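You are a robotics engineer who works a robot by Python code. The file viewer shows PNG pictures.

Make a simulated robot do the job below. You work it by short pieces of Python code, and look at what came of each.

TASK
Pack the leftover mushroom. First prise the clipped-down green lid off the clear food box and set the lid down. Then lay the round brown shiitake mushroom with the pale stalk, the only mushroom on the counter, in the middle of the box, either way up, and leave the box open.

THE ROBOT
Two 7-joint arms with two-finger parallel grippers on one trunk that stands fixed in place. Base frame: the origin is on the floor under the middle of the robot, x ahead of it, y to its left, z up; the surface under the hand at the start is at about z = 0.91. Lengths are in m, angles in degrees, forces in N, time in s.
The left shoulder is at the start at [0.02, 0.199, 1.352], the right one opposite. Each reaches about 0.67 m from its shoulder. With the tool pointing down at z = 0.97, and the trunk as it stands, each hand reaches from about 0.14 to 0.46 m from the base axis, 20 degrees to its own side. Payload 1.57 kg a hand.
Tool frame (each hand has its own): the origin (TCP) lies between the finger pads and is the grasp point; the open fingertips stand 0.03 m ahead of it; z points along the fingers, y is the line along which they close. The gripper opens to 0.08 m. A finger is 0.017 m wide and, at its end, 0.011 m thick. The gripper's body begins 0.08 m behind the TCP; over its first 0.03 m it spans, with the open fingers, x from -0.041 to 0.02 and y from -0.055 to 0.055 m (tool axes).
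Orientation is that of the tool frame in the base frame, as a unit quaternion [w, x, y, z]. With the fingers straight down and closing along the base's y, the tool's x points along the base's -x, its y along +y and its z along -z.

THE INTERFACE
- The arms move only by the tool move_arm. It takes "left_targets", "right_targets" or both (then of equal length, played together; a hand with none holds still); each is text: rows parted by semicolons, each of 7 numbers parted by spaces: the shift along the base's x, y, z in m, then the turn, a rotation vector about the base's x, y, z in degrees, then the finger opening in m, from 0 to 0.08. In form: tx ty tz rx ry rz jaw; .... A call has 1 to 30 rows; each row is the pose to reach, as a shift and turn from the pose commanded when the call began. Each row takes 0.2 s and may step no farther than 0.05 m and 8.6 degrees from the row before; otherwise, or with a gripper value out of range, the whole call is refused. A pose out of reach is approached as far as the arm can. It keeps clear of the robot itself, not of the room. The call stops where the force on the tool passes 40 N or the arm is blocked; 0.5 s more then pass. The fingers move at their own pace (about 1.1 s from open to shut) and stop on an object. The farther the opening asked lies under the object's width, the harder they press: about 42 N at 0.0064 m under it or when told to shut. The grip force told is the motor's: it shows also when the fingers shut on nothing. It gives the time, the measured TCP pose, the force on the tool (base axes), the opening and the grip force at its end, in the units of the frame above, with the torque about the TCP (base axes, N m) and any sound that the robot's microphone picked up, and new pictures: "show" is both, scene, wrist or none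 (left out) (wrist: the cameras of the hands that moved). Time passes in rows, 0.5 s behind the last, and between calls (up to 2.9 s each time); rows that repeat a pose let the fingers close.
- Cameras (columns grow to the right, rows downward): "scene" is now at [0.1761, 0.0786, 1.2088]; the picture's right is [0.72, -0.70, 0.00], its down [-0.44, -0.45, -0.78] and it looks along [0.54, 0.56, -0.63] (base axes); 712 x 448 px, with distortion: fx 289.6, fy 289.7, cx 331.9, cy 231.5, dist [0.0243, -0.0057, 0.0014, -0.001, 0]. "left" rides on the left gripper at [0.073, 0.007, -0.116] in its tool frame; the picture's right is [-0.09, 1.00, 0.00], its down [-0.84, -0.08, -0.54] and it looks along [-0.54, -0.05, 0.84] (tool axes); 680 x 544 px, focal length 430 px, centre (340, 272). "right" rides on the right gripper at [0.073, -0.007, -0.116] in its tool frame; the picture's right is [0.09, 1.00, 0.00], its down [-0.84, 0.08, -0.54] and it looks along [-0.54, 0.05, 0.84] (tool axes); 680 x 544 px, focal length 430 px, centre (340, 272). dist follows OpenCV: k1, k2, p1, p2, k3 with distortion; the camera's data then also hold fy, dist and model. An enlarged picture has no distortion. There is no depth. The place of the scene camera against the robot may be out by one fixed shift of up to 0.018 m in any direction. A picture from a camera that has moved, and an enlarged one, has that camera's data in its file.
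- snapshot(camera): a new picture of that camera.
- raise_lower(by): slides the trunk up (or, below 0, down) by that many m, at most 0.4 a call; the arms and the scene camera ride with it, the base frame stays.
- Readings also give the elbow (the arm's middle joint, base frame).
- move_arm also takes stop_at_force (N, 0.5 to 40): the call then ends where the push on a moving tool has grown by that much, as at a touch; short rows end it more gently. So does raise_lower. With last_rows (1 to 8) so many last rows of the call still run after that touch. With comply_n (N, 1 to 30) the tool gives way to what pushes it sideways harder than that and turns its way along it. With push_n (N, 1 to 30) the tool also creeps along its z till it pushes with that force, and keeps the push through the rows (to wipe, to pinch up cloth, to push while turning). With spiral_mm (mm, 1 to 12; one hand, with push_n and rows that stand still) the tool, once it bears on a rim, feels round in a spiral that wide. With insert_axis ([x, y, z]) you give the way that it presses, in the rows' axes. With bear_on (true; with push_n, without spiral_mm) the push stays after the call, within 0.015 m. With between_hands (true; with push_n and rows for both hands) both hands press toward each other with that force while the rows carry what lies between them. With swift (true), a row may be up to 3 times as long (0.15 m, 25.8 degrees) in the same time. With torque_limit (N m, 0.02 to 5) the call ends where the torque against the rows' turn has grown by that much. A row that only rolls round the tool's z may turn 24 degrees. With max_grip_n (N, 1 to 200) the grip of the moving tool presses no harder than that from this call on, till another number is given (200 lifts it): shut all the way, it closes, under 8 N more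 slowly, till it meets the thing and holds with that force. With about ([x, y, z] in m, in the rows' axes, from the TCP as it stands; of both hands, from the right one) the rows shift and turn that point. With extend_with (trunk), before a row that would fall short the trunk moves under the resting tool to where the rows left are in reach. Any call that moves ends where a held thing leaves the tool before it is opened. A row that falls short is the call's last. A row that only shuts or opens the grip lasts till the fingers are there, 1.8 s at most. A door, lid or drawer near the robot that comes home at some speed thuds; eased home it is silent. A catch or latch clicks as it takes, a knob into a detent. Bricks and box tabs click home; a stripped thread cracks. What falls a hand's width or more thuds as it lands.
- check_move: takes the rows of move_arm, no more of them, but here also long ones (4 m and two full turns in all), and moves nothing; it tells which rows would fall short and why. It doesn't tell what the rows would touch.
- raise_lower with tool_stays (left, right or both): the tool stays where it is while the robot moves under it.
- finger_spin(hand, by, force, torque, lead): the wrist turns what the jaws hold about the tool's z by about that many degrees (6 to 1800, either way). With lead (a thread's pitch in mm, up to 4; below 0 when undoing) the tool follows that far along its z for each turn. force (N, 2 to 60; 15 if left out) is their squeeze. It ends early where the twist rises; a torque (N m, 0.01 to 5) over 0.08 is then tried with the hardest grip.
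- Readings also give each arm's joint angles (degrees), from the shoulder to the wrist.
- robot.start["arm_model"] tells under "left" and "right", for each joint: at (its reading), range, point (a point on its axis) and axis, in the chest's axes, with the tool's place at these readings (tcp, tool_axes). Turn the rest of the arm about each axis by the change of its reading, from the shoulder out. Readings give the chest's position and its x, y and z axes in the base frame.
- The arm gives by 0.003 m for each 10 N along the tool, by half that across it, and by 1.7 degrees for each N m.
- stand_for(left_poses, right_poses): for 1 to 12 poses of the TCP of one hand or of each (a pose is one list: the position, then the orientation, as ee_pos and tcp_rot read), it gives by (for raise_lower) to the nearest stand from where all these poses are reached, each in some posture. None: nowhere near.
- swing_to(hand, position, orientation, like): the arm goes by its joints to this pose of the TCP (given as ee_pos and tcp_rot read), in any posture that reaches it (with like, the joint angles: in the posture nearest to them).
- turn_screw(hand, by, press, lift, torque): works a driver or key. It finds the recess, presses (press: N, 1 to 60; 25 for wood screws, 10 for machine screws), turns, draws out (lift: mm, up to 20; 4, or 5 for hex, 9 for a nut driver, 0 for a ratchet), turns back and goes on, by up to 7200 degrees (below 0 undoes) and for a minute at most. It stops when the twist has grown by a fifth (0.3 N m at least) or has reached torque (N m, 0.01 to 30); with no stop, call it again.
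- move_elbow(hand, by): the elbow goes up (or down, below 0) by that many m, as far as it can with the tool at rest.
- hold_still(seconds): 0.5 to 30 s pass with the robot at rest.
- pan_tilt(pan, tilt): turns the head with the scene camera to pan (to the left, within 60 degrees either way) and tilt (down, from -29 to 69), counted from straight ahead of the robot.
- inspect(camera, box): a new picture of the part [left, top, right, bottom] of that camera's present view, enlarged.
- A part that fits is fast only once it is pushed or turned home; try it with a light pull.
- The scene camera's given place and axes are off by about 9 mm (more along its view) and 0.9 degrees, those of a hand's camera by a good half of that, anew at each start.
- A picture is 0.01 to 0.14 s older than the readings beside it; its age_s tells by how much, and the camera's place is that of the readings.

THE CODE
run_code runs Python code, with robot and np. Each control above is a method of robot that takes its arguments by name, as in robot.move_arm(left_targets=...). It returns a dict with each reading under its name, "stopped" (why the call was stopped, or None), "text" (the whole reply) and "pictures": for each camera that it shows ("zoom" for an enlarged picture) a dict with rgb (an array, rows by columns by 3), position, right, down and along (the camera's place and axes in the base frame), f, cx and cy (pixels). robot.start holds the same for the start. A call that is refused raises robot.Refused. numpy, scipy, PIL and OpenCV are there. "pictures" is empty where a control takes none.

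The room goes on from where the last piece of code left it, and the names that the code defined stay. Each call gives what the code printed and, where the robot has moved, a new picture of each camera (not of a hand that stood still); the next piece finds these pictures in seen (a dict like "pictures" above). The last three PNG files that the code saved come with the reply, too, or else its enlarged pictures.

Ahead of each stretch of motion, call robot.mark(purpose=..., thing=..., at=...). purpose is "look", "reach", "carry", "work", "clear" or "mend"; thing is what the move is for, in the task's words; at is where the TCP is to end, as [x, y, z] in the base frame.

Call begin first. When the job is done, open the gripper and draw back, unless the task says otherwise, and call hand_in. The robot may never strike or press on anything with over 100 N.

Request:
begin()

```text
The code runs in /workdir/runs/start0.
time: 0.0
left_ee_pos: [0.2283, 0.3109, 1.1791]
left_tcp_rot: [0.001, -0.001, 1.0, -0.001]
left_ft_force: [0.7, -0.4, 0.1]
left_torque: [0.01, 0.03, -0.01]
left_grip_width: 0.08
left_finger_force: 0.1
left_joint angles: [20.2, 83.2, -6.5, 130.7, 94.1, -104.6, 42.9]
left_elbow: [0.0556, 0.433, 1.3305]
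right_ee_pos: [0.3486, 0.0293, 1.1492]
right_tcp_rot: [0.0, 0.0, 1.0, -0.001]
right_ft_force: [0.1, 0.4, -0.3]
right_torque: [0.0, 0.02, 0.0]
right_grip_width: 0.0801
right_finger_force: 0.1
right_joint angles: [84.0, -0.4, -79.4, 73.6, -98.9, 98.4, -107.2]
right_elbow: [0.2613, -0.1713, 1.3309]
trunk travel left (down, up): [-0.727, 0.513]
chest position: [0.0, -0.0003, 1.3523]
chest axes: [[1.0, 0.0, 0.0], [0.0, 1.0, 0.0], [0.0, 0.0, 1.0]]
head pan, tilt: [45.9, 39.1]
at 0 s; pictures: scene, right, left
```

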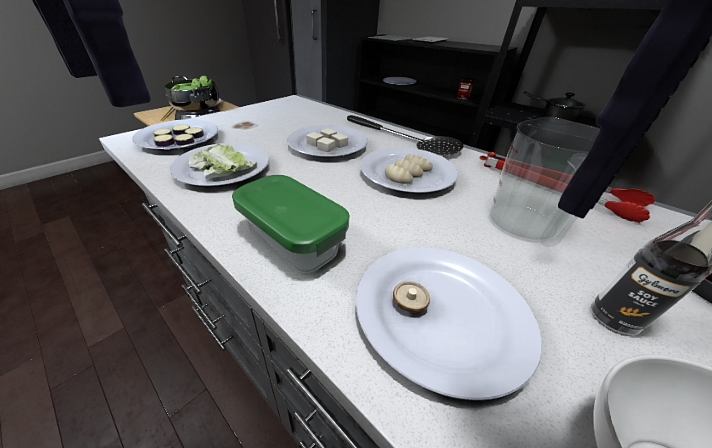

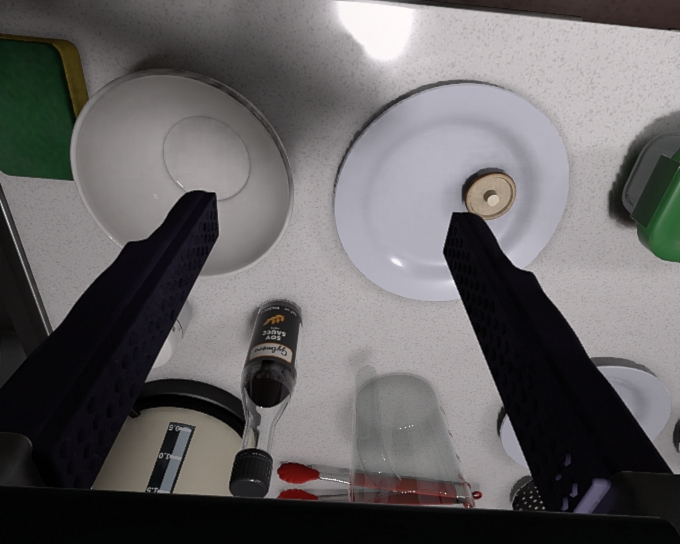

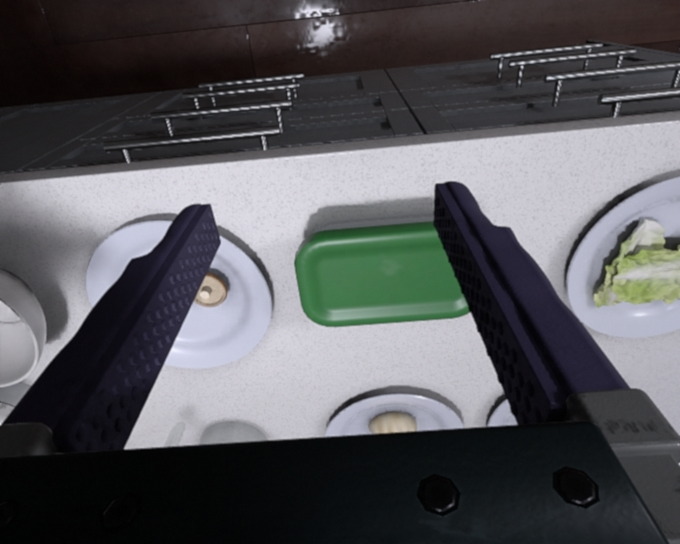

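```python
from PIL import Image
import json
S=robot.start
print(S.keys())
for k,p in S['pictures'].items():
    print(k,{a:(b if a!='rgb' else b.shape) for a,b in p.items()})
print(S['arm_model'])
r=robot.inspect(camera='scene',box=[215,160,375,290])
print({a:(b if a!='rgb' else b.shape) for a,b in r['pictures']['zoom'].items()})
z1=r['pictures']['zoom']
r=robot.inspect(camera='right',box=[580,110,680,280])
z2=r['pictures']['zoom']
r=robot.inspect(camera='left',box=[280,190,490,350])
z3=r['pictures']['zoom']
```

```text
dict_keys(['stopped', 'text', 'time', 'left_ee_pos', 'left_tcp_rot', 'left_ft_force', 'left_torque', 'left_grip_width', 'left_finger_force', 'left_joint angles', 'left_elbow', 'right_ee_pos', 'right_tcp_rot', 'right_ft_force', 'right_torque', 'right_grip_width', 'right_finger_force', 'right_joint angles', 'right_elbow', 'trunk travel left (down, up)', 'chest position', 'chest axes', 'head pan, tilt', 'pictures', 'arm_model'])
scene {'position': array([0.1761, 0.0786, 1.2088]), 'right': array([ 0.7176, -0.6965,  0.    ]), 'down': array([-0.4395, -0.4528, -0.7758]), 'along': array([ 0.5403,  0.5567, -0.631 ]), 'f': 289.6, 'cx': 331.9, 'cy': 231.5, 'fy': 289.7, 'dist': array([ 0.0243, -0.0057,  0.0014, -0.001 ,  0.    ]), 'model': 'radial', 'age_s': 0.082, 'rgb': (448, 712, 3)}
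right {'position': array([0.2739, 0.0229, 1.2662]), 'right': array([-9.200e-02,  9.958e-01,  7.000e-04]), 'down': array([0.8371, 0.077 , 0.5415]), 'along': array([ 0.5391,  0.0504, -0.8407]), 'f': 430.4, 'cx': 340.0, 'cy': 272.0, 'age_s': 0.105, 'rgb': (544, 680, 3)}
left {'position': array([0.1562, 0.3168, 1.2952]), 'right': array([9.160e-02, 9.958e-01, 3.000e-04]), 'down': array([ 0.8367, -0.0771,  0.5423]), 'along': array([ 0.54  , -0.0493, -0.8402]), 'f': 430.4, 'cx': 340.0, 'cy': 272.0, 'age_s': 0.096, 'rgb': (544, 680, 3)}
{'left': {'at': [20.16, 83.2, -6.52, 130.71, 94.15, -104.59, 42.87], 'range': [[-66.0, 170.0], [-23.0, 147.0], [-147.0, 147.0], [2.0, 144.0], [-164.0, 164.0], [-115.0, 115.0], [-172.0, 172.0]], 'point': [[0.02, 0.1378, 0.0], [0.02, 0.1989, 0.0], [0.0229, 0.2702, -0.008], [0.0552, 0.4361, -0.0204], [0.1228, 0.4091, -0.0008], [0.2294, 0.3103, 0.037], [0.2294, 0.3103, -0.018]], 'axis': [[0.0, -1.0, 0.0], [0.9387, 0.0, 0.3446], [-0.0408, -0.993, 0.1112], [0.2334, -0.1177, -0.9652], [-0.7098, 0.6578, -0.2518], [-0.6798, -0.7334, 0.0], [0.0, 0.0, 1.0]], 'slides': [False, False, False, False, False, False, False], 'tcp': [0.2293, 0.3103, -0.173], 'tool_axes': [[-1.0, -0.0007, 0.0], [-0.0007, 1.0, 0.0], [0.0, 0.0, -1.0]]}, 'right': {'at': [84.0, -0.44, -79.42, 73.6, -98.85, 98.41, -107.16], 'range': [[-66.0, 170.0], [-23.0, 147.0], [-147.0, 147.0], [2.0, 144.0], [-164.0, 164.0], [-115.0, 115.0], [-172.0, 172.0]], 'point': [[0.02, -0.1378, 0.0], [0.02, -0.1989, 0.0], [0.0914, -0.1984, -0.0075], [0.2582, -0.1714, -0.0202], [0.3037, -0.1117, -0.0138], [0.3476, 0.0302, 0.0081], [0.3476, 0.0302, -0.0469]], 'axis': [[0.0, -1.0, 0.0], [-0.1046, 0.0, -0.9945], [0.9945, 0.0076, -0.1046], [0.1042, -0.1837, 0.9775], [0.2921, 0.9451, 0.1464], [-0.9554, 0.2953, -0.0001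], [0.0001, 0.0001, -1.0]], 'slides': [False, False, False, False, False, False, False], 'tcp': [0.3476, 0.0303, -0.2019], 'tool_axes': [[-1.0, 0.0003, -0.0001], [0.0003, 1.0, 0.0001], [0.0001, 0.0001, -1.0]]}}
{'position': array([0.1761, 0.0786, 1.2088]), 'right': array([ 0.7176, -0.6965,  0.    ]), 'down': array([-0.4395, -0.4528, -0.7758]), 'along': array([ 0.5403,  0.5567, -0.631 ]), 'f': 1002.4, 'cx': 482.5, 'cy': 247.0, 'age_s': 0.082, 'rgb': (449, 712, 3)}
at 0 s; pictures: 002_zoom.png, 003_zoom.png, 004_zoom.png
```

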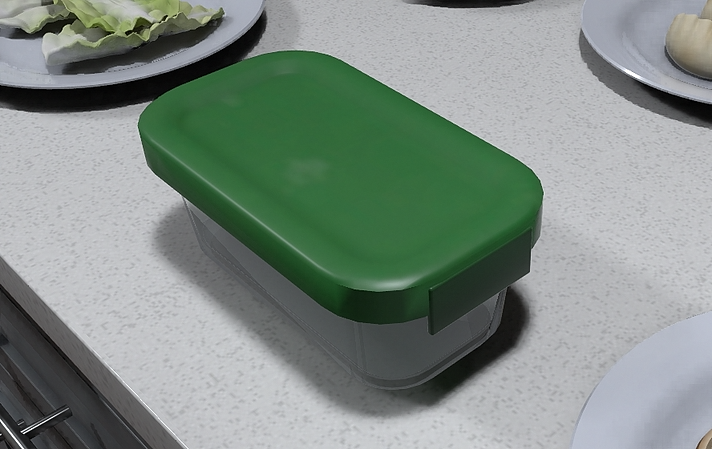

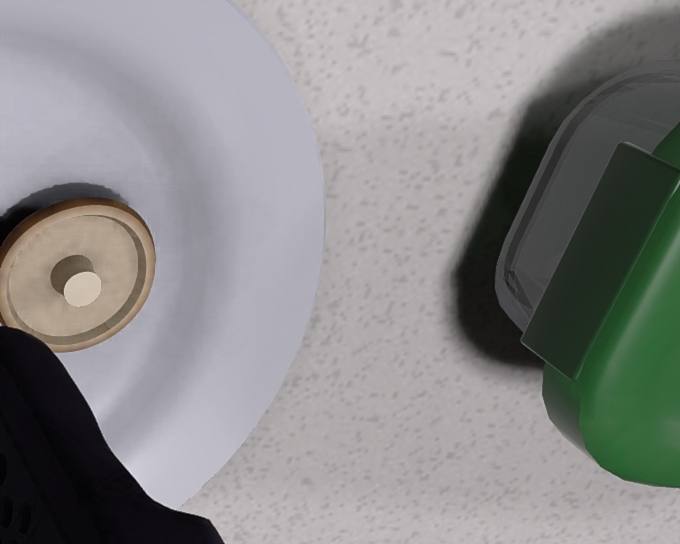

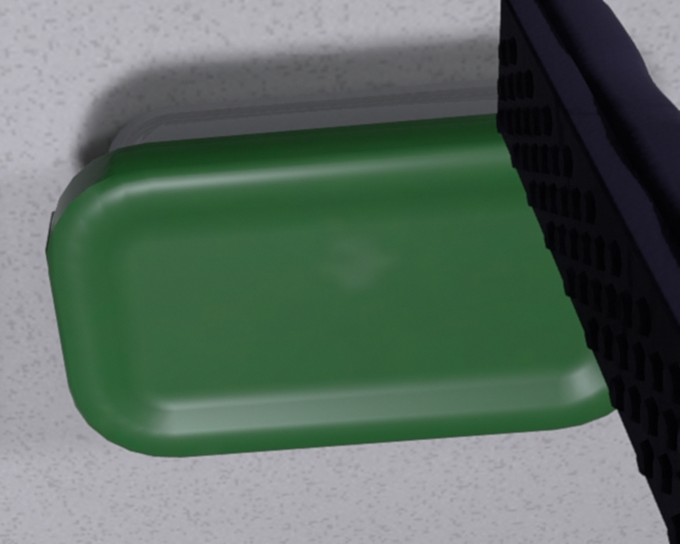

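```python
r=robot.inspect(camera='scene',box=[295,210,365,275]); z4=r['pictures']['zoom']
r=robot.inspect(camera='scene',box=[222,168,302,228]); z5=r['pictures']['zoom']
r=robot.inspect(camera='right',box=[610,140,680,250]); z6=r['pictures']['zoom']
for z in (z2,z3,z4,z5,z6): print({a:(b if a!='rgb' else b.shape) for a,b in z.items()})
```

```text
{'position': array([0.2739, 0.0229, 1.2662]), 'right': array([-9.200e-02,  9.958e-01,  7.000e-04]), 'down': array([0.8371, 0.077 , 0.5415]), 'along': array([ 0.5391,  0.0504, -0.8407]), 'f': 1377.4, 'cx': -408.0, 'cy': 518.4, 'age_s': 0.105, 'rgb': (544, 680, 3)}
{'position': array([0.1562, 0.3168, 1.2952]), 'right': array([9.160e-02, 9.958e-01, 3.000e-04]), 'down': array([ 0.8367, -0.0771,  0.5423]), 'along': array([ 0.54  , -0.0493, -0.8402]), 'f': 1393.8, 'cx': 194.3, 'cy': 278.5, 'age_s': 0.096, 'rgb': (544, 680, 3)}
{'position': array([0.1761, 0.0786, 1.2088]), 'right': array([ 0.7176, -0.6965,  0.    ]), 'down': array([-0.4395, -0.4528, -0.7758]), 'along': array([ 0.5403,  0.5567, -0.631 ]), 'f': 2001.0, 'cx': 369.1, 'cy': 148.6, 'age_s': 0.082, 'rgb': (449, 712, 3)}
{'position': array([0.1761, 0.0786, 1.2088]), 'right': array([ 0.7176, -0.6965,  0.    ]), 'down': array([-0.4395, -0.4528, -0.7758]), 'along': array([ 0.5403,  0.5567, -0.631 ]), 'f': 2167.0, 'cx': 876.9, 'cy': 474.8, 'age_s': 0.082, 'rgb': (449, 712, 3)}
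{'position': array([0.2739, 0.0229, 1.2662]), 'right': array([-9.200e-02,  9.958e-01,  7.000e-04]), 'down': array([0.8371, 0.077 , 0.5415]), 'along': array([ 0.5391,  0.0504, -0.8407]), 'f': 2128.7, 'cx': -1001.5, 'cy': 652.8, 'age_s': 0.105, 'rgb': (544, 680, 3)}
at 0 s; pictures: 005_zoom.png, 006_zoom.png, 007_zoom.png
```

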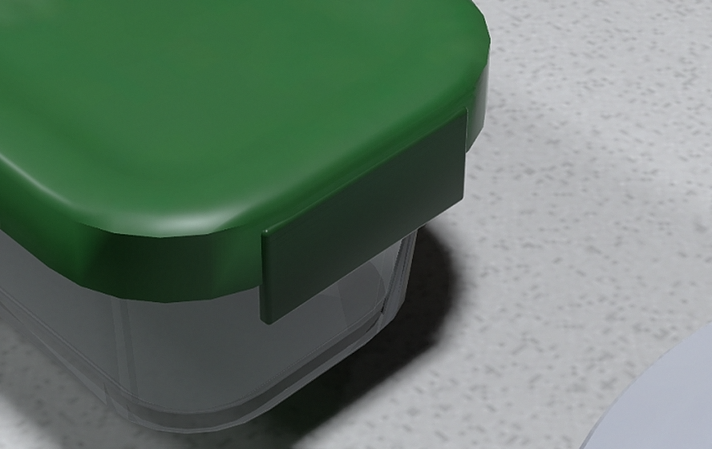

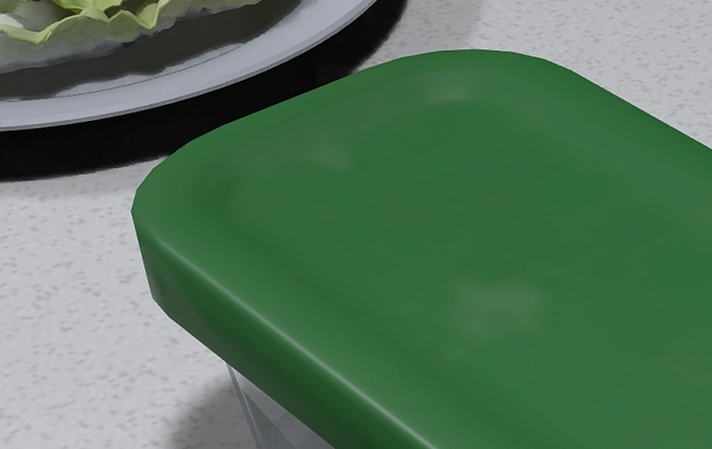

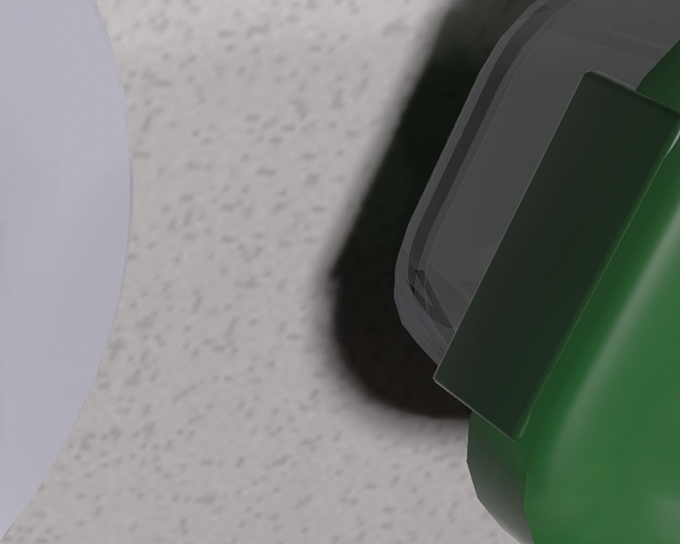

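```python
import cv2
def ray(p,u,v):
    if 'dist' in p:
        K=np.array([[p['f'],0,p['cx']],[0,p['fy'],p['cy']],[0,0,1]])
        x,y=cv2.undistortPoints(np.array([[[u,v]]],float),K,np.array(p['dist']))[0,0]
    else:
        x=(u-p['cx'])/p['f']; y=(v-p['cy'])/p['f']
    d=np.array(p['along'])+x*np.array(p['right'])+y*np.array(p['down'])
    return np.array(p['position']),d/np.linalg.norm(d)
def atz(p,u,v,z):
    o,d=ray(p,u,v); return o+d*(z-o[2])/d[2]
def tri(*obs):
    A=np.zeros((3,3));b=np.zeros(3);R=[]
    for p,u,v in obs:
        o,d=ray(p,u,v);M=np.eye(3)-np.outer(d,d);A+=M;b+=M@o;R.append((o,M))
    X=np.linalg.solve(A,b)
    return X.round(4),[round(float(np.linalg.norm(M@(X-o))),4) for o,M in R]
def proj(p,X):
    d=np.array(X)-p['position']; x=d@p['right']/(d@p['along']); y=d@p['down']/(d@p['along'])
    if 'dist' in p:
        k1,k2,p1,p2,k3=p['dist'];r2=x*x+y*y;f=1+k1*r2+k2*r2*r2
        x,y=x*f+2*p1*x*y+p2*(r2+2*x*x),y*f+p1*(r2+2*y*y)+2*p2*x*y
    return np.array([p['cx']+p['f']*x,p['cy']+p.get('fy',p['f'])*y])
np.set_printoptions(precision=4,suppress=True)
P0=S['pictures']
print('nb',tri((z4,270,324),(z6,587,73)))
print('nt',tri((z4,267,232),(z6,680,115)))
print('fb',tri((z4,463,198),(z6,434,379)))
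print('ft',tri((z4,467,110),(z6,516,440)))
r=robot.inspect(camera='scene',box=[380,272,445,325]); m1=r['pictures']['zoom']
r=robot.inspect(camera='right',box=[450,160,530,230]); m2=r['pictures']['zoom']
r=robot.inspect(camera='left',box=[170,255,250,325]); m3=r['pictures']['zoom']
```

```text
nb (array([0.3554, 0.2867, 0.937 ]), [0.005, 0.005])
nt (array([0.3537, 0.2839, 0.9629]), [0.0055, 0.0055])
fb (array([0.4085, 0.2863, 0.9375]), [0.0049, 0.0049])
ft (array([0.408 , 0.2858, 0.9612]), [0.0048, 0.0048])
at 0 s; pictures: 008_zoom.png, 009_zoom.png, 010_zoom.png
```

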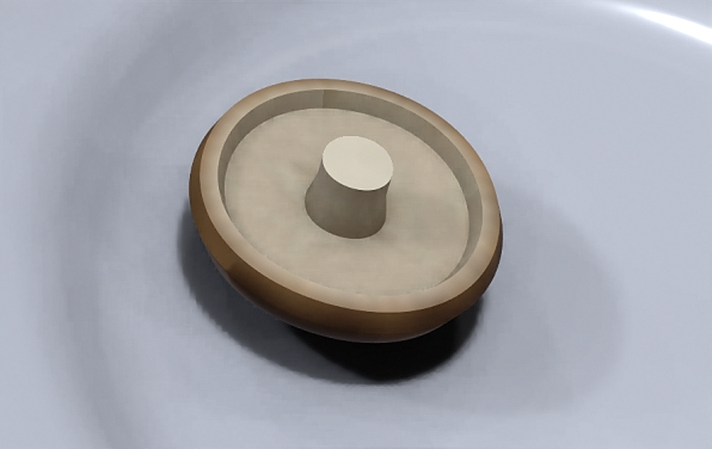

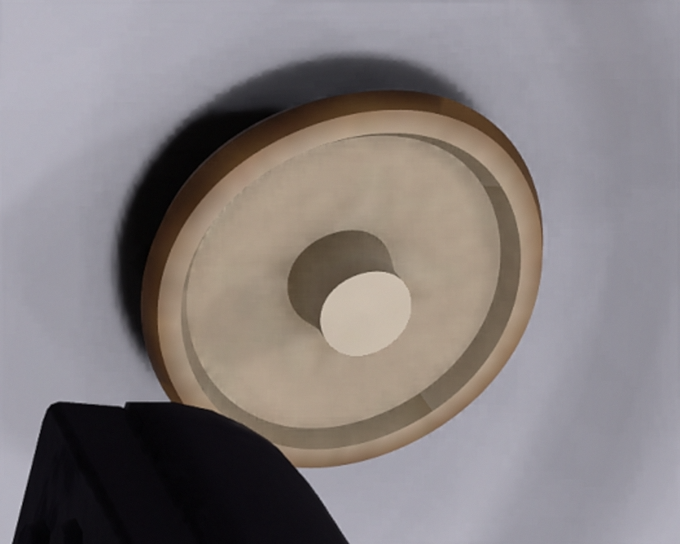

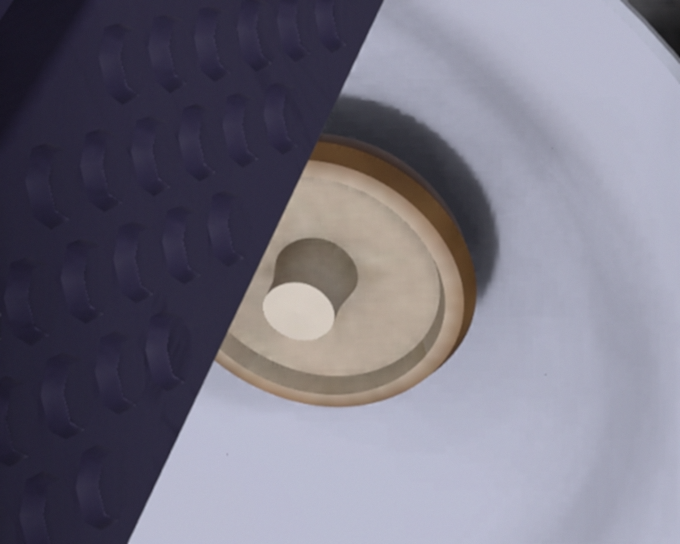

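```python
a=(m1,357,162);b=(m2,365,313);c=(m3,298,311)
print(tri(a,b),tri(a,c),tri(b,c),tri(a,b,c))
for z in (0.96,0.97,0.975,0.98):
    print(z)
    for uv in [(48,250),(52,212),(68,390),(175,457),(550,430),(610,412),(140,146),(495,114)]:
        print('  L',uv,atz(z3,*uv,z))
    print('  R',atz(z6,680,115,z),atz(z6,516,440,z))
    print('  S',atz(z4,267,232,z),atz(z4,467,110,z),atz(z5,132,210,z),atz(z5,300,95,z),atz(z5,550,58,z))
for k in ('scene','left','right'):
    Image.fromarray(P0[k]['rgb']).resize((P0[k]['rgb'].shape[1]*2,P0[k]['rgb'].shape[0]*2),Image.LANCZOS).save(f'big_{k}.png')
```

```text
(array([0.412 , 0.1734, 0.9193]), [0.0041, 0.0041]) (array([0.3855, 0.1648, 0.9572]), [0.0019, 0.0019]) (array([0.3993, 0.158 , 0.9435]), [0.0018, 0.0018]) (array([0.3958, 0.1619, 0.9462]), [0.0076, 0.006, 0.0028])
0.96
  L (48, 250) [0.3583 0.2569 0.96  ]
  L (52, 212) [0.3461 0.2598 0.96  ]
  L (68, 390) [0.408  0.2555 0.96  ]
  L (175, 457) [0.4371 0.2851 0.96  ]
  L (550, 430) [0.437  0.4011 0.96  ]
  L (610, 412) [0.4316 0.419  0.96  ]
  L (140, 146) [0.3279 0.2864 0.96  ]
  L (495, 114) [0.3271 0.3815 0.96  ]
  R [0.3538 0.2791 0.96  ] [0.4074 0.2806 0.96  ]
  S [0.3581 0.2937 0.96  ] [0.4119 0.2932 0.96  ] [0.3373 0.4737 0.96  ] [0.3904 0.4915 0.96  ] [0.4429 0.4653 0.96  ]
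0.97
  L (48, 250) [0.3523 0.2586 0.97  ]
  L (52, 212) [0.3405 0.2615 0.97  ]
  L (68, 390) [0.4005 0.2573 0.97  ]
  L (175, 457) [0.4287 0.286  0.97  ]
  L (550, 430) [0.4286 0.3986 0.97  ]
  L (610, 412) [0.4233 0.416  0.97  ]
  L (140, 146) [0.3228 0.2873 0.97  ]
  L (495, 114) [0.322  0.3796 0.97  ]
  R [0.3512 0.2708 0.97  ] [0.403  0.2722 0.97  ]
  S [0.3508 0.285  0.97  ] [0.4024 0.2846 0.97  ] [0.3308 0.4578 0.97  ] [0.3817 0.4749 0.97  ] [0.4321 0.4498 0.97  ]
0.975
  L (48, 250) [0.3493 0.2595 0.975 ]
  L (52, 212) [0.3376 0.2623 0.975 ]
  L (68, 390) [0.3968 0.2583 0.975 ]
  L (175, 457) [0.4245 0.2865 0.975 ]
  L (550, 430) [0.4244 0.3973 0.975 ]
  L (610, 412) [0.4192 0.4144 0.975 ]
  L (140, 146) [0.3203 0.2878 0.975 ]
  L (495, 114) [0.3195 0.3786 0.975 ]
  R [0.3499 0.2666 0.975 ] [0.4008 0.2679 0.975 ]
  S [0.3472 0.2807 0.975 ] [0.3977 0.2803 0.975 ] [0.3275 0.4499 0.975 ] [0.3774 0.4666 0.975 ] [0.4268 0.442  0.975 ]
0.98
  L (48, 250) [0.3462 0.2604 0.98  ]
  L (52, 212) [0.3348 0.2632 0.98  ]
  L (68, 390) [0.393  0.2592 0.98  ]
  L (175, 457) [0.4203 0.287  0.98  ]
  L (550, 430) [0.4202 0.3961 0.98  ]
  L (610, 412) [0.4151 0.4129 0.98  ]
  L (140, 146) [0.3177 0.2883 0.98  ]
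  L (495, 114) [0.3169 0.3777 0.98  ]
  R [0.3486 0.2624 0.98  ] [0.3987 0.2637 0.98  ]
  S [0.3435 0.2764 0.98  ] [0.393 0.276 0.98 ] [0.3243 0.4419 0.98  ] [0.3731 0.4583 0.98  ] [0.4214 0.4342 0.98  ]
at 0 s; pictures: big_scene.png, big_left.png, big_right.png
```

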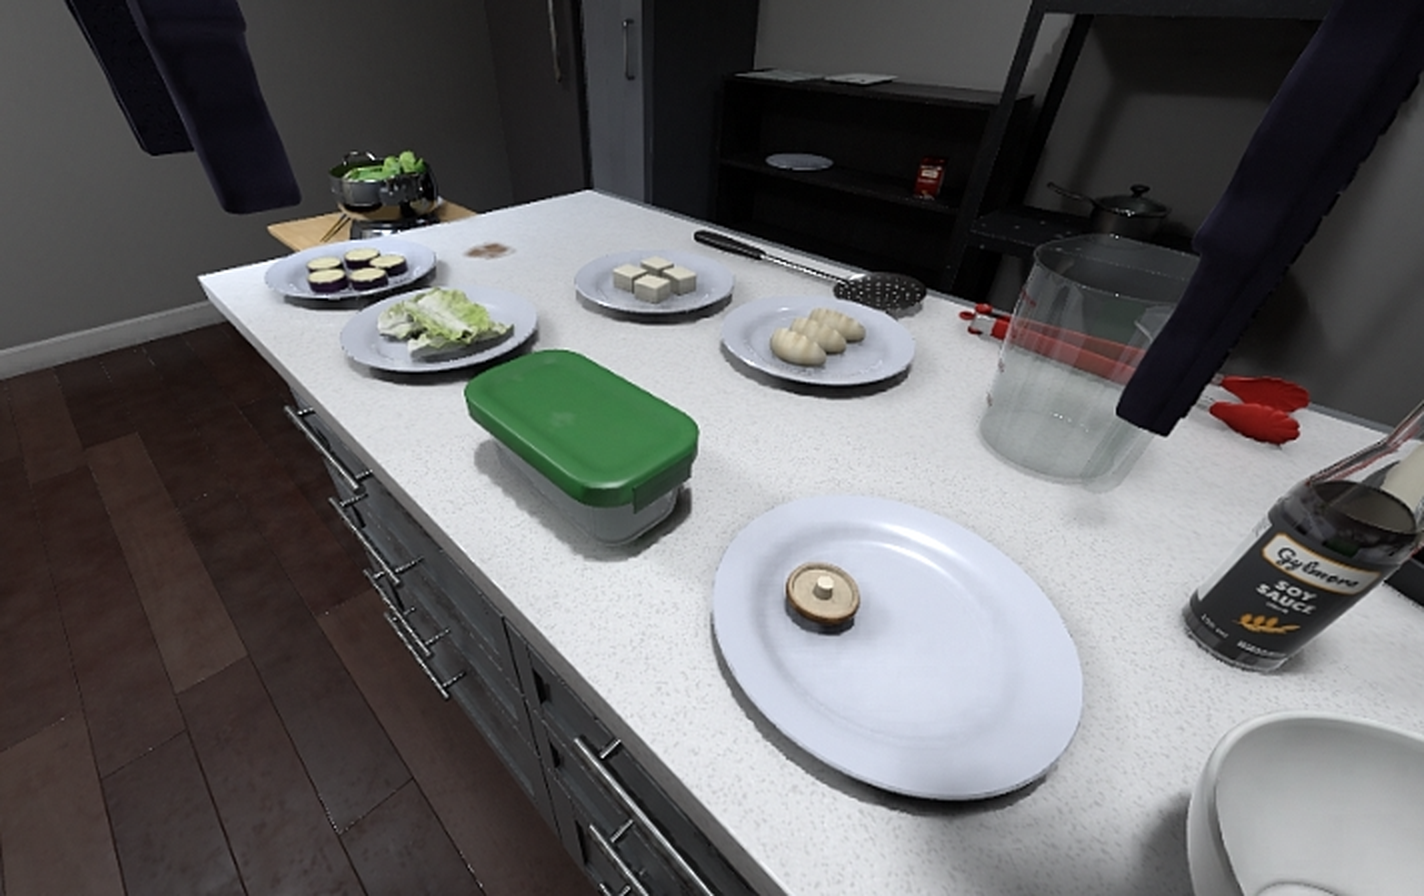

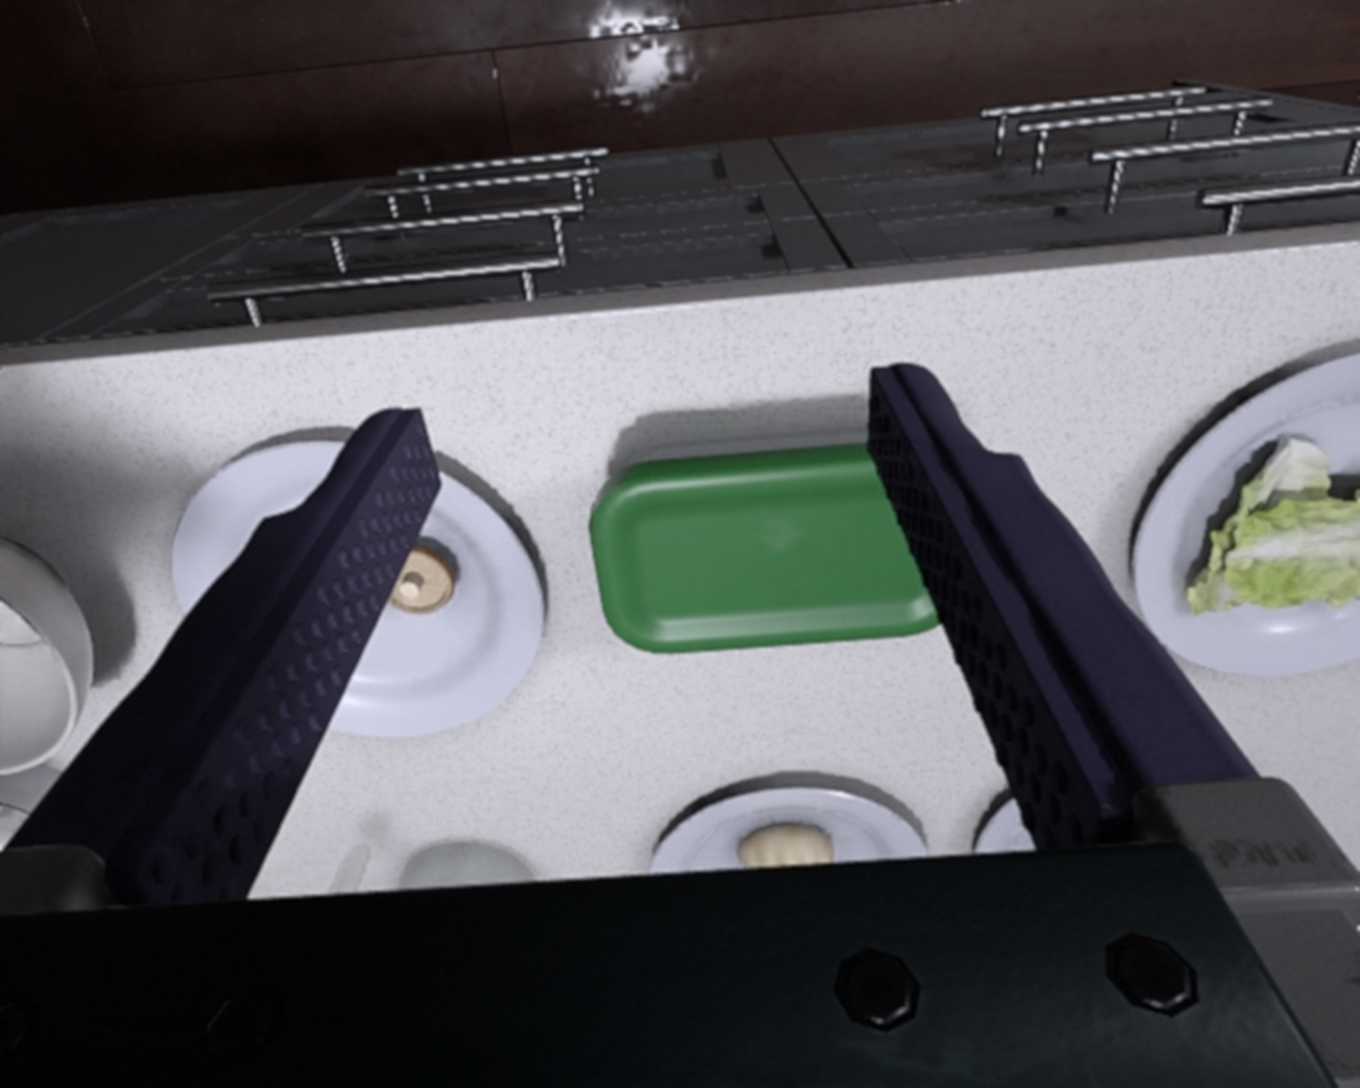

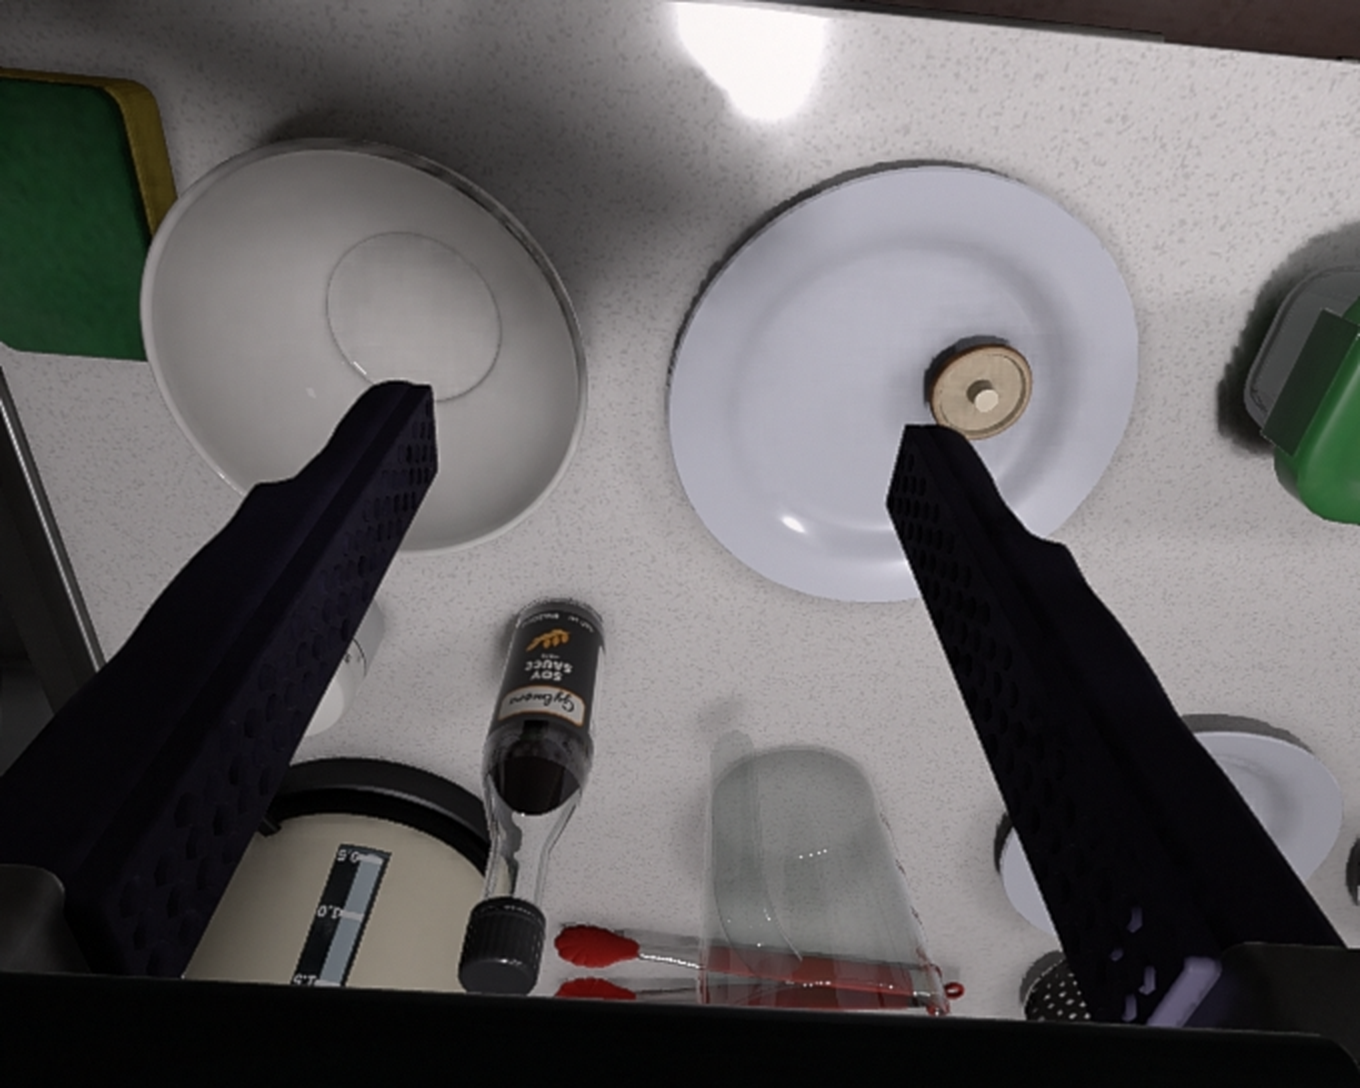

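```python
def tiles(cam,boxes):
    return [robot.inspect(camera=cam,box=list(map(int,b)))['pictures']['zoom'] for b in boxes]
def grid(x0,y0,x1,y1,w,h):
    return [(x,y,x+w,y+h) for y in np.linspace(y0,y1-h,int(np.ceil((y1-y0)/h))) for x in np.linspace(x0,x1-w,int(np.ceil((x1-x0)/w)))]
TS=tiles('scene',grid(90,100,712,448,178,112))
TL=tiles('left',grid(0,110,680,450,170,136))
TR=tiles('right',grid(170,0,680,408,170,136))
def ortho(T,z,x0=0.22,x1=0.75,y0=-0.05,y1=0.70,res=0.0005):
    xs=np.arange(x1,x0,-res);ys=np.arange(y1,y0,-res)
    Y,X=np.meshgrid(ys,xs);P=np.stack([X,Y,np.full_like(X,z)],-1)
    out=np.zeros(X.shape+(3,),np.uint8)
    for p in T:
        d=P-p['position'];w=d@p['along'];u=p['cx']+p['f']*(d@p['right'])/w-0.5;v=p['cy']+p['f']*(d@p['down'])/w-0.5
        H,W=p['rgb'].shape[:2];m=(u>=0)&(u<=W-1)&(v>=0)&(v<=H-1)&(w>0)
        im=cv2.remap(p['rgb'],u.astype(np.float32),v.astype(np.float32),cv2.INTER_LINEAR)
        out[m]=im[m]
    return out
OS,OL,OR=[ortho(T,0.91) for T in (TS,TL,TR)]
for n,o in zip('SLR',(OS,OL,OR)): Image.fromarray(o).save(f'o{n}.png')
```

```text
at 0 s; pictures: oS.png, oL.png, oR.png
```

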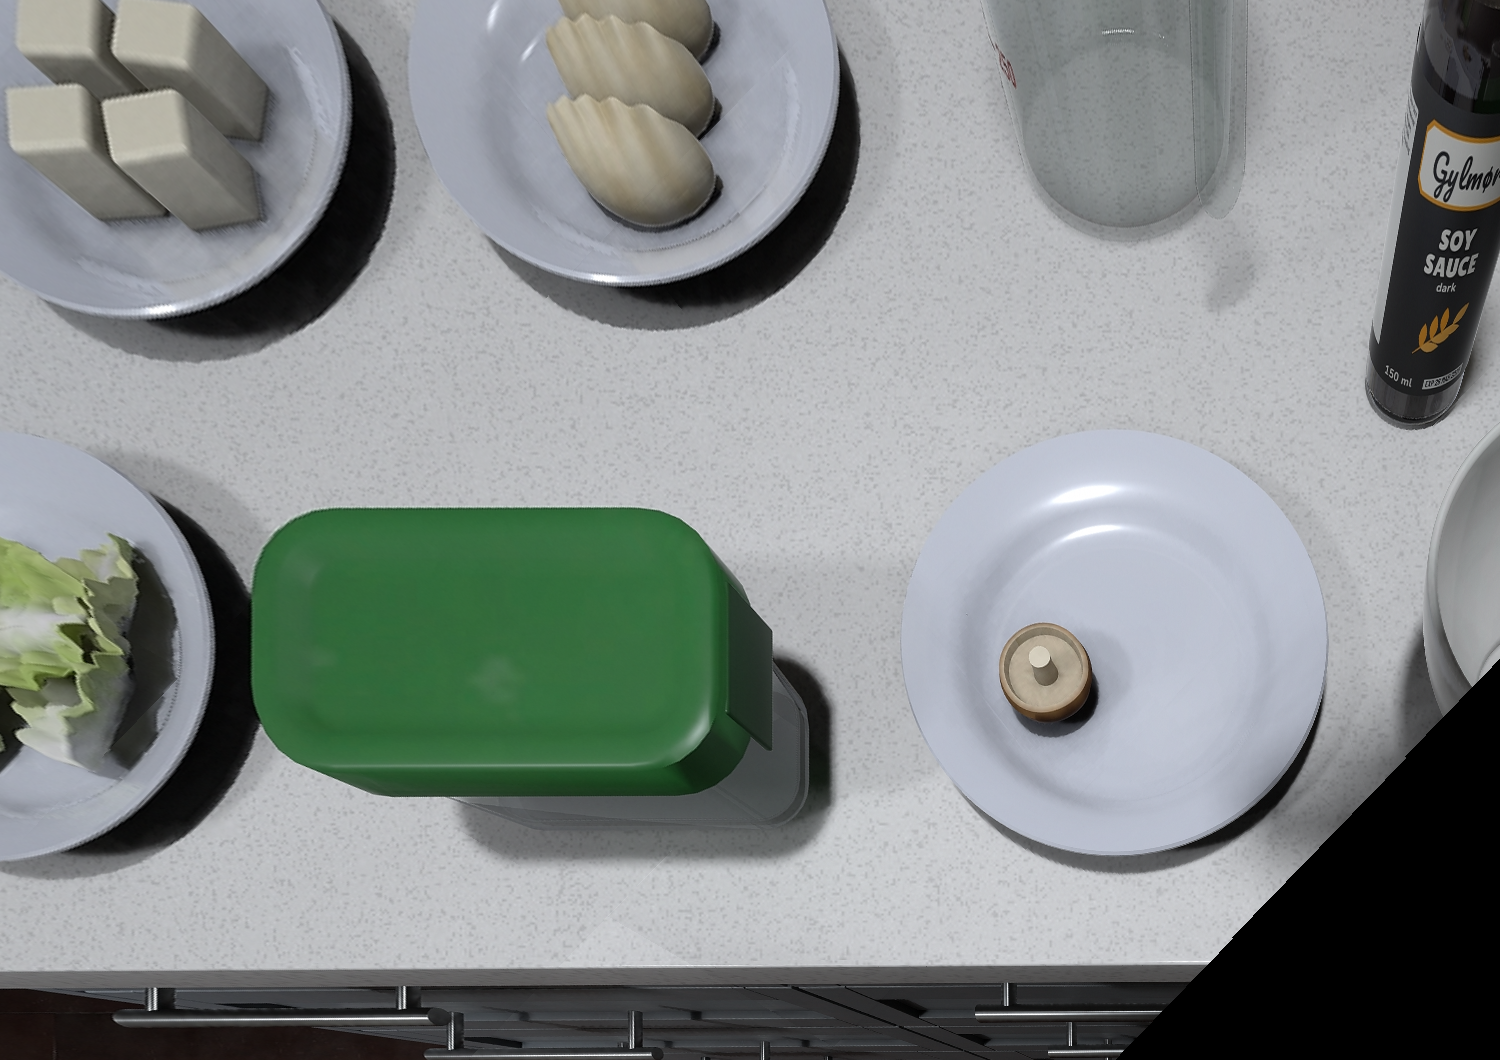

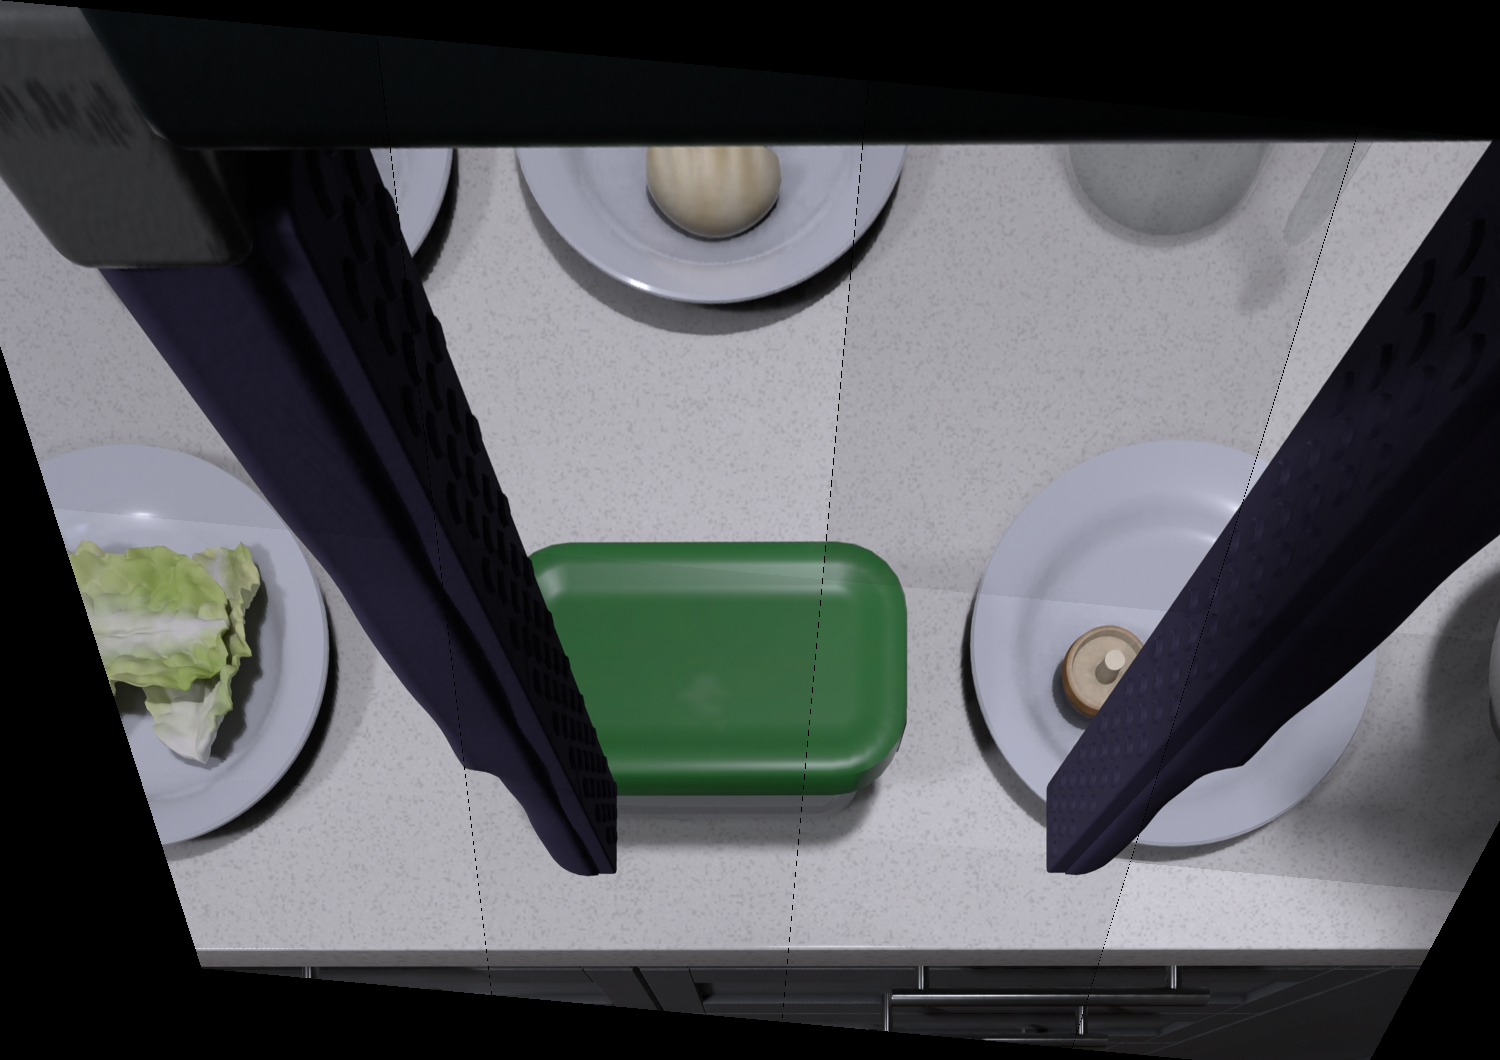

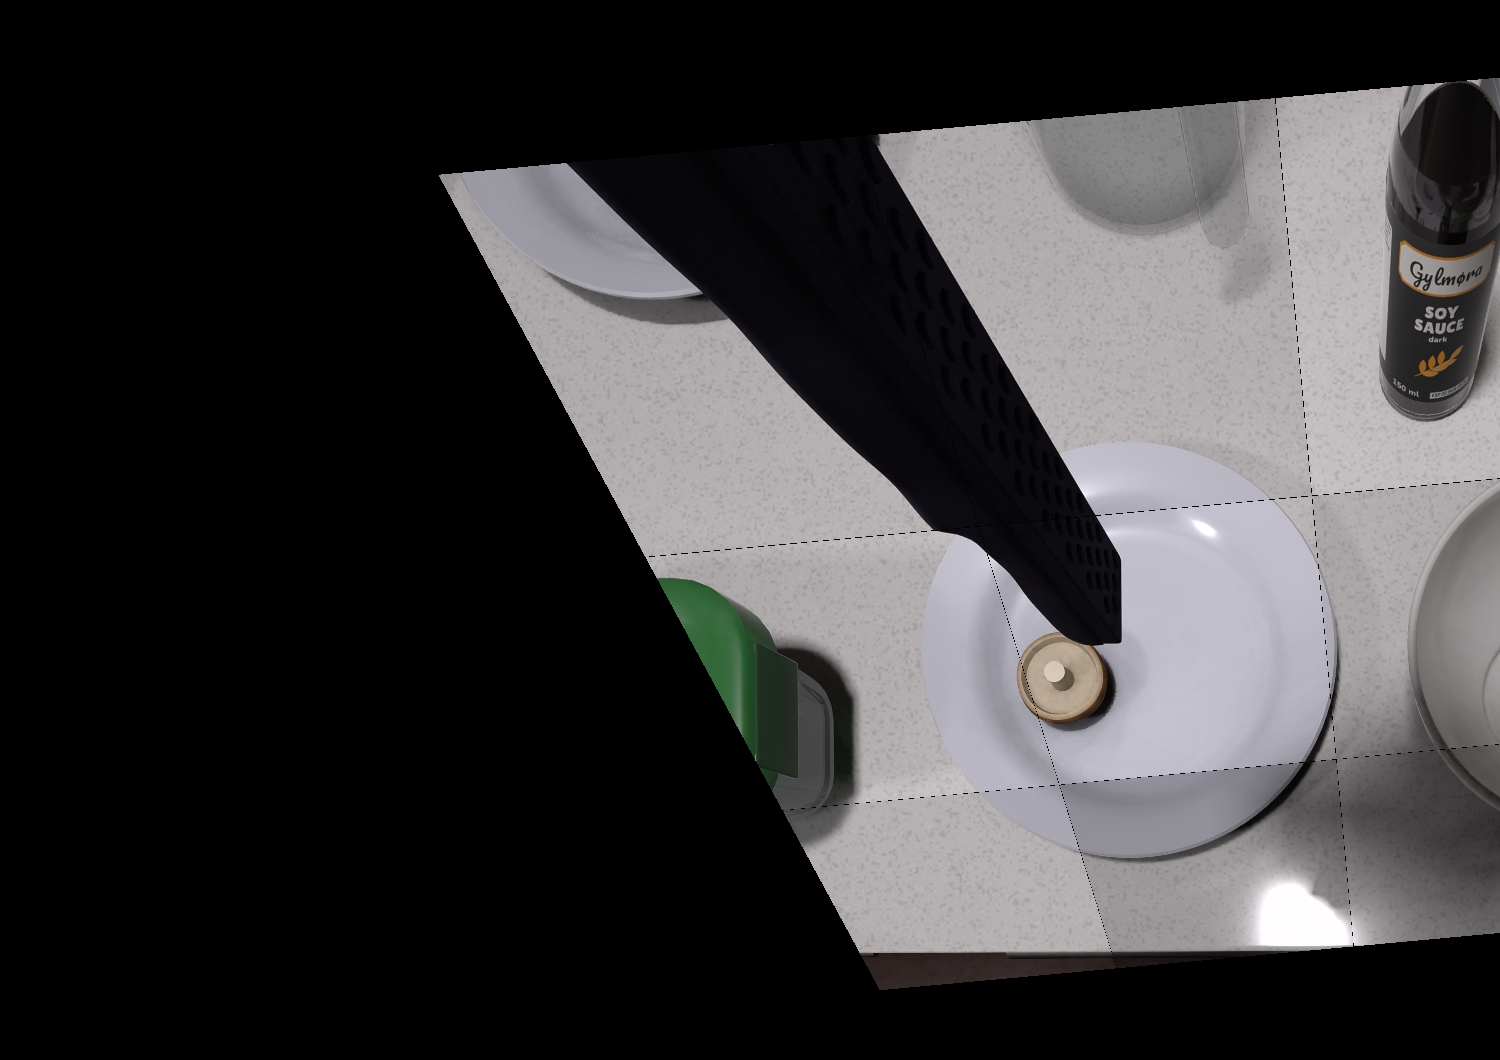

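```python
from scipy.optimize import least_squares
from scipy.spatial.transform import Rotation as Rot
def hp(o):
    g=cv2.cvtColor(o,cv2.COLOR_RGB2GRAY)
    g=cv2.inpaint(g,((g==0)&(cv2.medianBlur(g,3)>0)).astype(np.uint8),1,cv2.INPAINT_TELEA).astype(np.float32)
    return np.clip(cv2.GaussianBlur(g,(0,0),1.0)-cv2.GaussianBlur(g,(0,0),5),-8,8),g
def match(A,B,w=22,s=70,step=30,thr=0.7):
    a,ga=hp(A);b,gb=hp(B);out=[]
    for r in range(w+s,a.shape[0]-w-s,step):
        for c in range(w+s,a.shape[1]-w-s,step):
            pg=ga[r-w:r+w,c-w:c+w];t=a[r-w:r+w,c-w:c+w]
            if pg.min()<100 or t.std()<1.2 or pg.std()>10: continue
            col=A[r-w:r+w,c-w:c+w].reshape(-1,3).astype(float)
            m=cv2.matchTemplate(b[r-w-s:r+w+s,c-w-s:c+w+s],t,cv2.TM_CCOEFF_NORMED)
            _,mx,_,(j,i)=cv2.minMaxLoc(m)
            if mx>thr and mx<0.9999: out.append((r,c,r+i-s,c+j-s,mx))
    return np.array(out)
def o2w(r,c,z=0.91): return np.stack([0.75-0.0005*np.asarray(r,float),0.70-0.0005*np.asarray(c,float),z+0*np.asarray(r,float)],-1)
M={('scene','left'):match(OS,OL),('scene','right'):match(OS,OR),('left','right'):match(OL,OR)}
for k,m in M.items(): print(k,len(m),np.median(m[:,2:4]-m[:,:2],0))
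cams=['scene','left','right']
def corr(x,cam,W):
    i=cams.index(cam);o=P0[cam]['position'];d=W-o
    return o+x[6*i:6*i+3],Rot.from_rotvec(x[6*i+3:6*i+6]).apply(d)
def hit(o,d,z): return o+d*((z-o[2])/d[...,2])[...,None]
tipsL=o2w([873,785,871,787],[616,616,1047,1047]); 
o,d=P0['left']['position'],tipsL-P0['left']['position']; print('Ltips',hit(o,d,1.1491)-S['left_ee_pos'])
tipsR=np.array([atz(P0['right'],u/2,v/2,0.91) for u,v in [(905,425),(886,502),(431,386),(438,468)]])
o,d=P0['right']['position'],tipsR-P0['right']['position']; print('Rtips',hit(o,d,1.1192)-S['right_ee_pos'])
def res(x):
    R=[]
    for (a,b),m in M.items():
        A=hit(*corr(x,a,o2w(m[:,0],m[:,1])),x[18]);B=hit(*corr(x,b,o2w(m[:,2],m[:,3])),x[18])
        R.append(((A-B)[:,:2]/0.0006).ravel())
    sg=np.array([.006]*3+[.009]*3+([.003]*3+[.005]*3)*2)
    R.append(x[:18]/sg);R.append([(x[18]-0.91)/0.004])
    for cam,t in (('left',tipsL),('right',tipsR)):
        e=np.array(S[cam+'_ee_pos']);h=hit(*corr(x,cam,t),e[2]-x[19])-e
        R.append([h[:,0].mean()/0.001,h[:,1].mean()/0.0005,(h[:2,1].mean()-h[2:,1].mean()-x[20])/0.0003])
    R.append([(x[19]-0.03)/0.001,(x[20]-0.08)/0.0007])
    return np.concatenate(R)
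x0=np.zeros(21);x0[18:]=[0.91,0.03,0.08]
sol=least_squares(res,x0,loss='soft_l1',f_scale=2,x_scale=0.001);X=sol.x
print(X[:18].reshape(3,6),X[18:],np.median(abs(sol.fun)),sol.fun[-8:])
```

```text
('scene', 'left') 285 [ 3. 43.]
('scene', 'right') 253 [-7. 18.]
('left', 'right') 140 [ -9. -19.]
Ltips [[-0.0124  0.0344 -0.03  ]
 [ 0.0042  0.0344 -0.03  ]
 [-0.0121 -0.0473 -0.03  ]
 [ 0.0039 -0.0473 -0.03  ]]
Rtips [[-0.0106  0.0418 -0.03  ]
 [ 0.0061  0.0419 -0.03  ]
 [-0.0103 -0.0458 -0.03  ]
 [ 0.0065 -0.0455 -0.03  ]]
[[-0.0089  0.0608  0.0899 -0.     -0.     -0.    ]
 [ 0.011  -0.1774  0.0035  0.8633  0.172   0.0123]
 [-0.1066  0.1165  0.0325 -0.4667 -0.2491 -0.0036]] [1.2987 0.0344 0.1669] 0.003456933643508631 [  4.4742  -1.4727   0.2777  -2.4456   1.1899   0.6083   4.3828 124.1657]
at 0 s; pictures: none, as the robot has not moved
```

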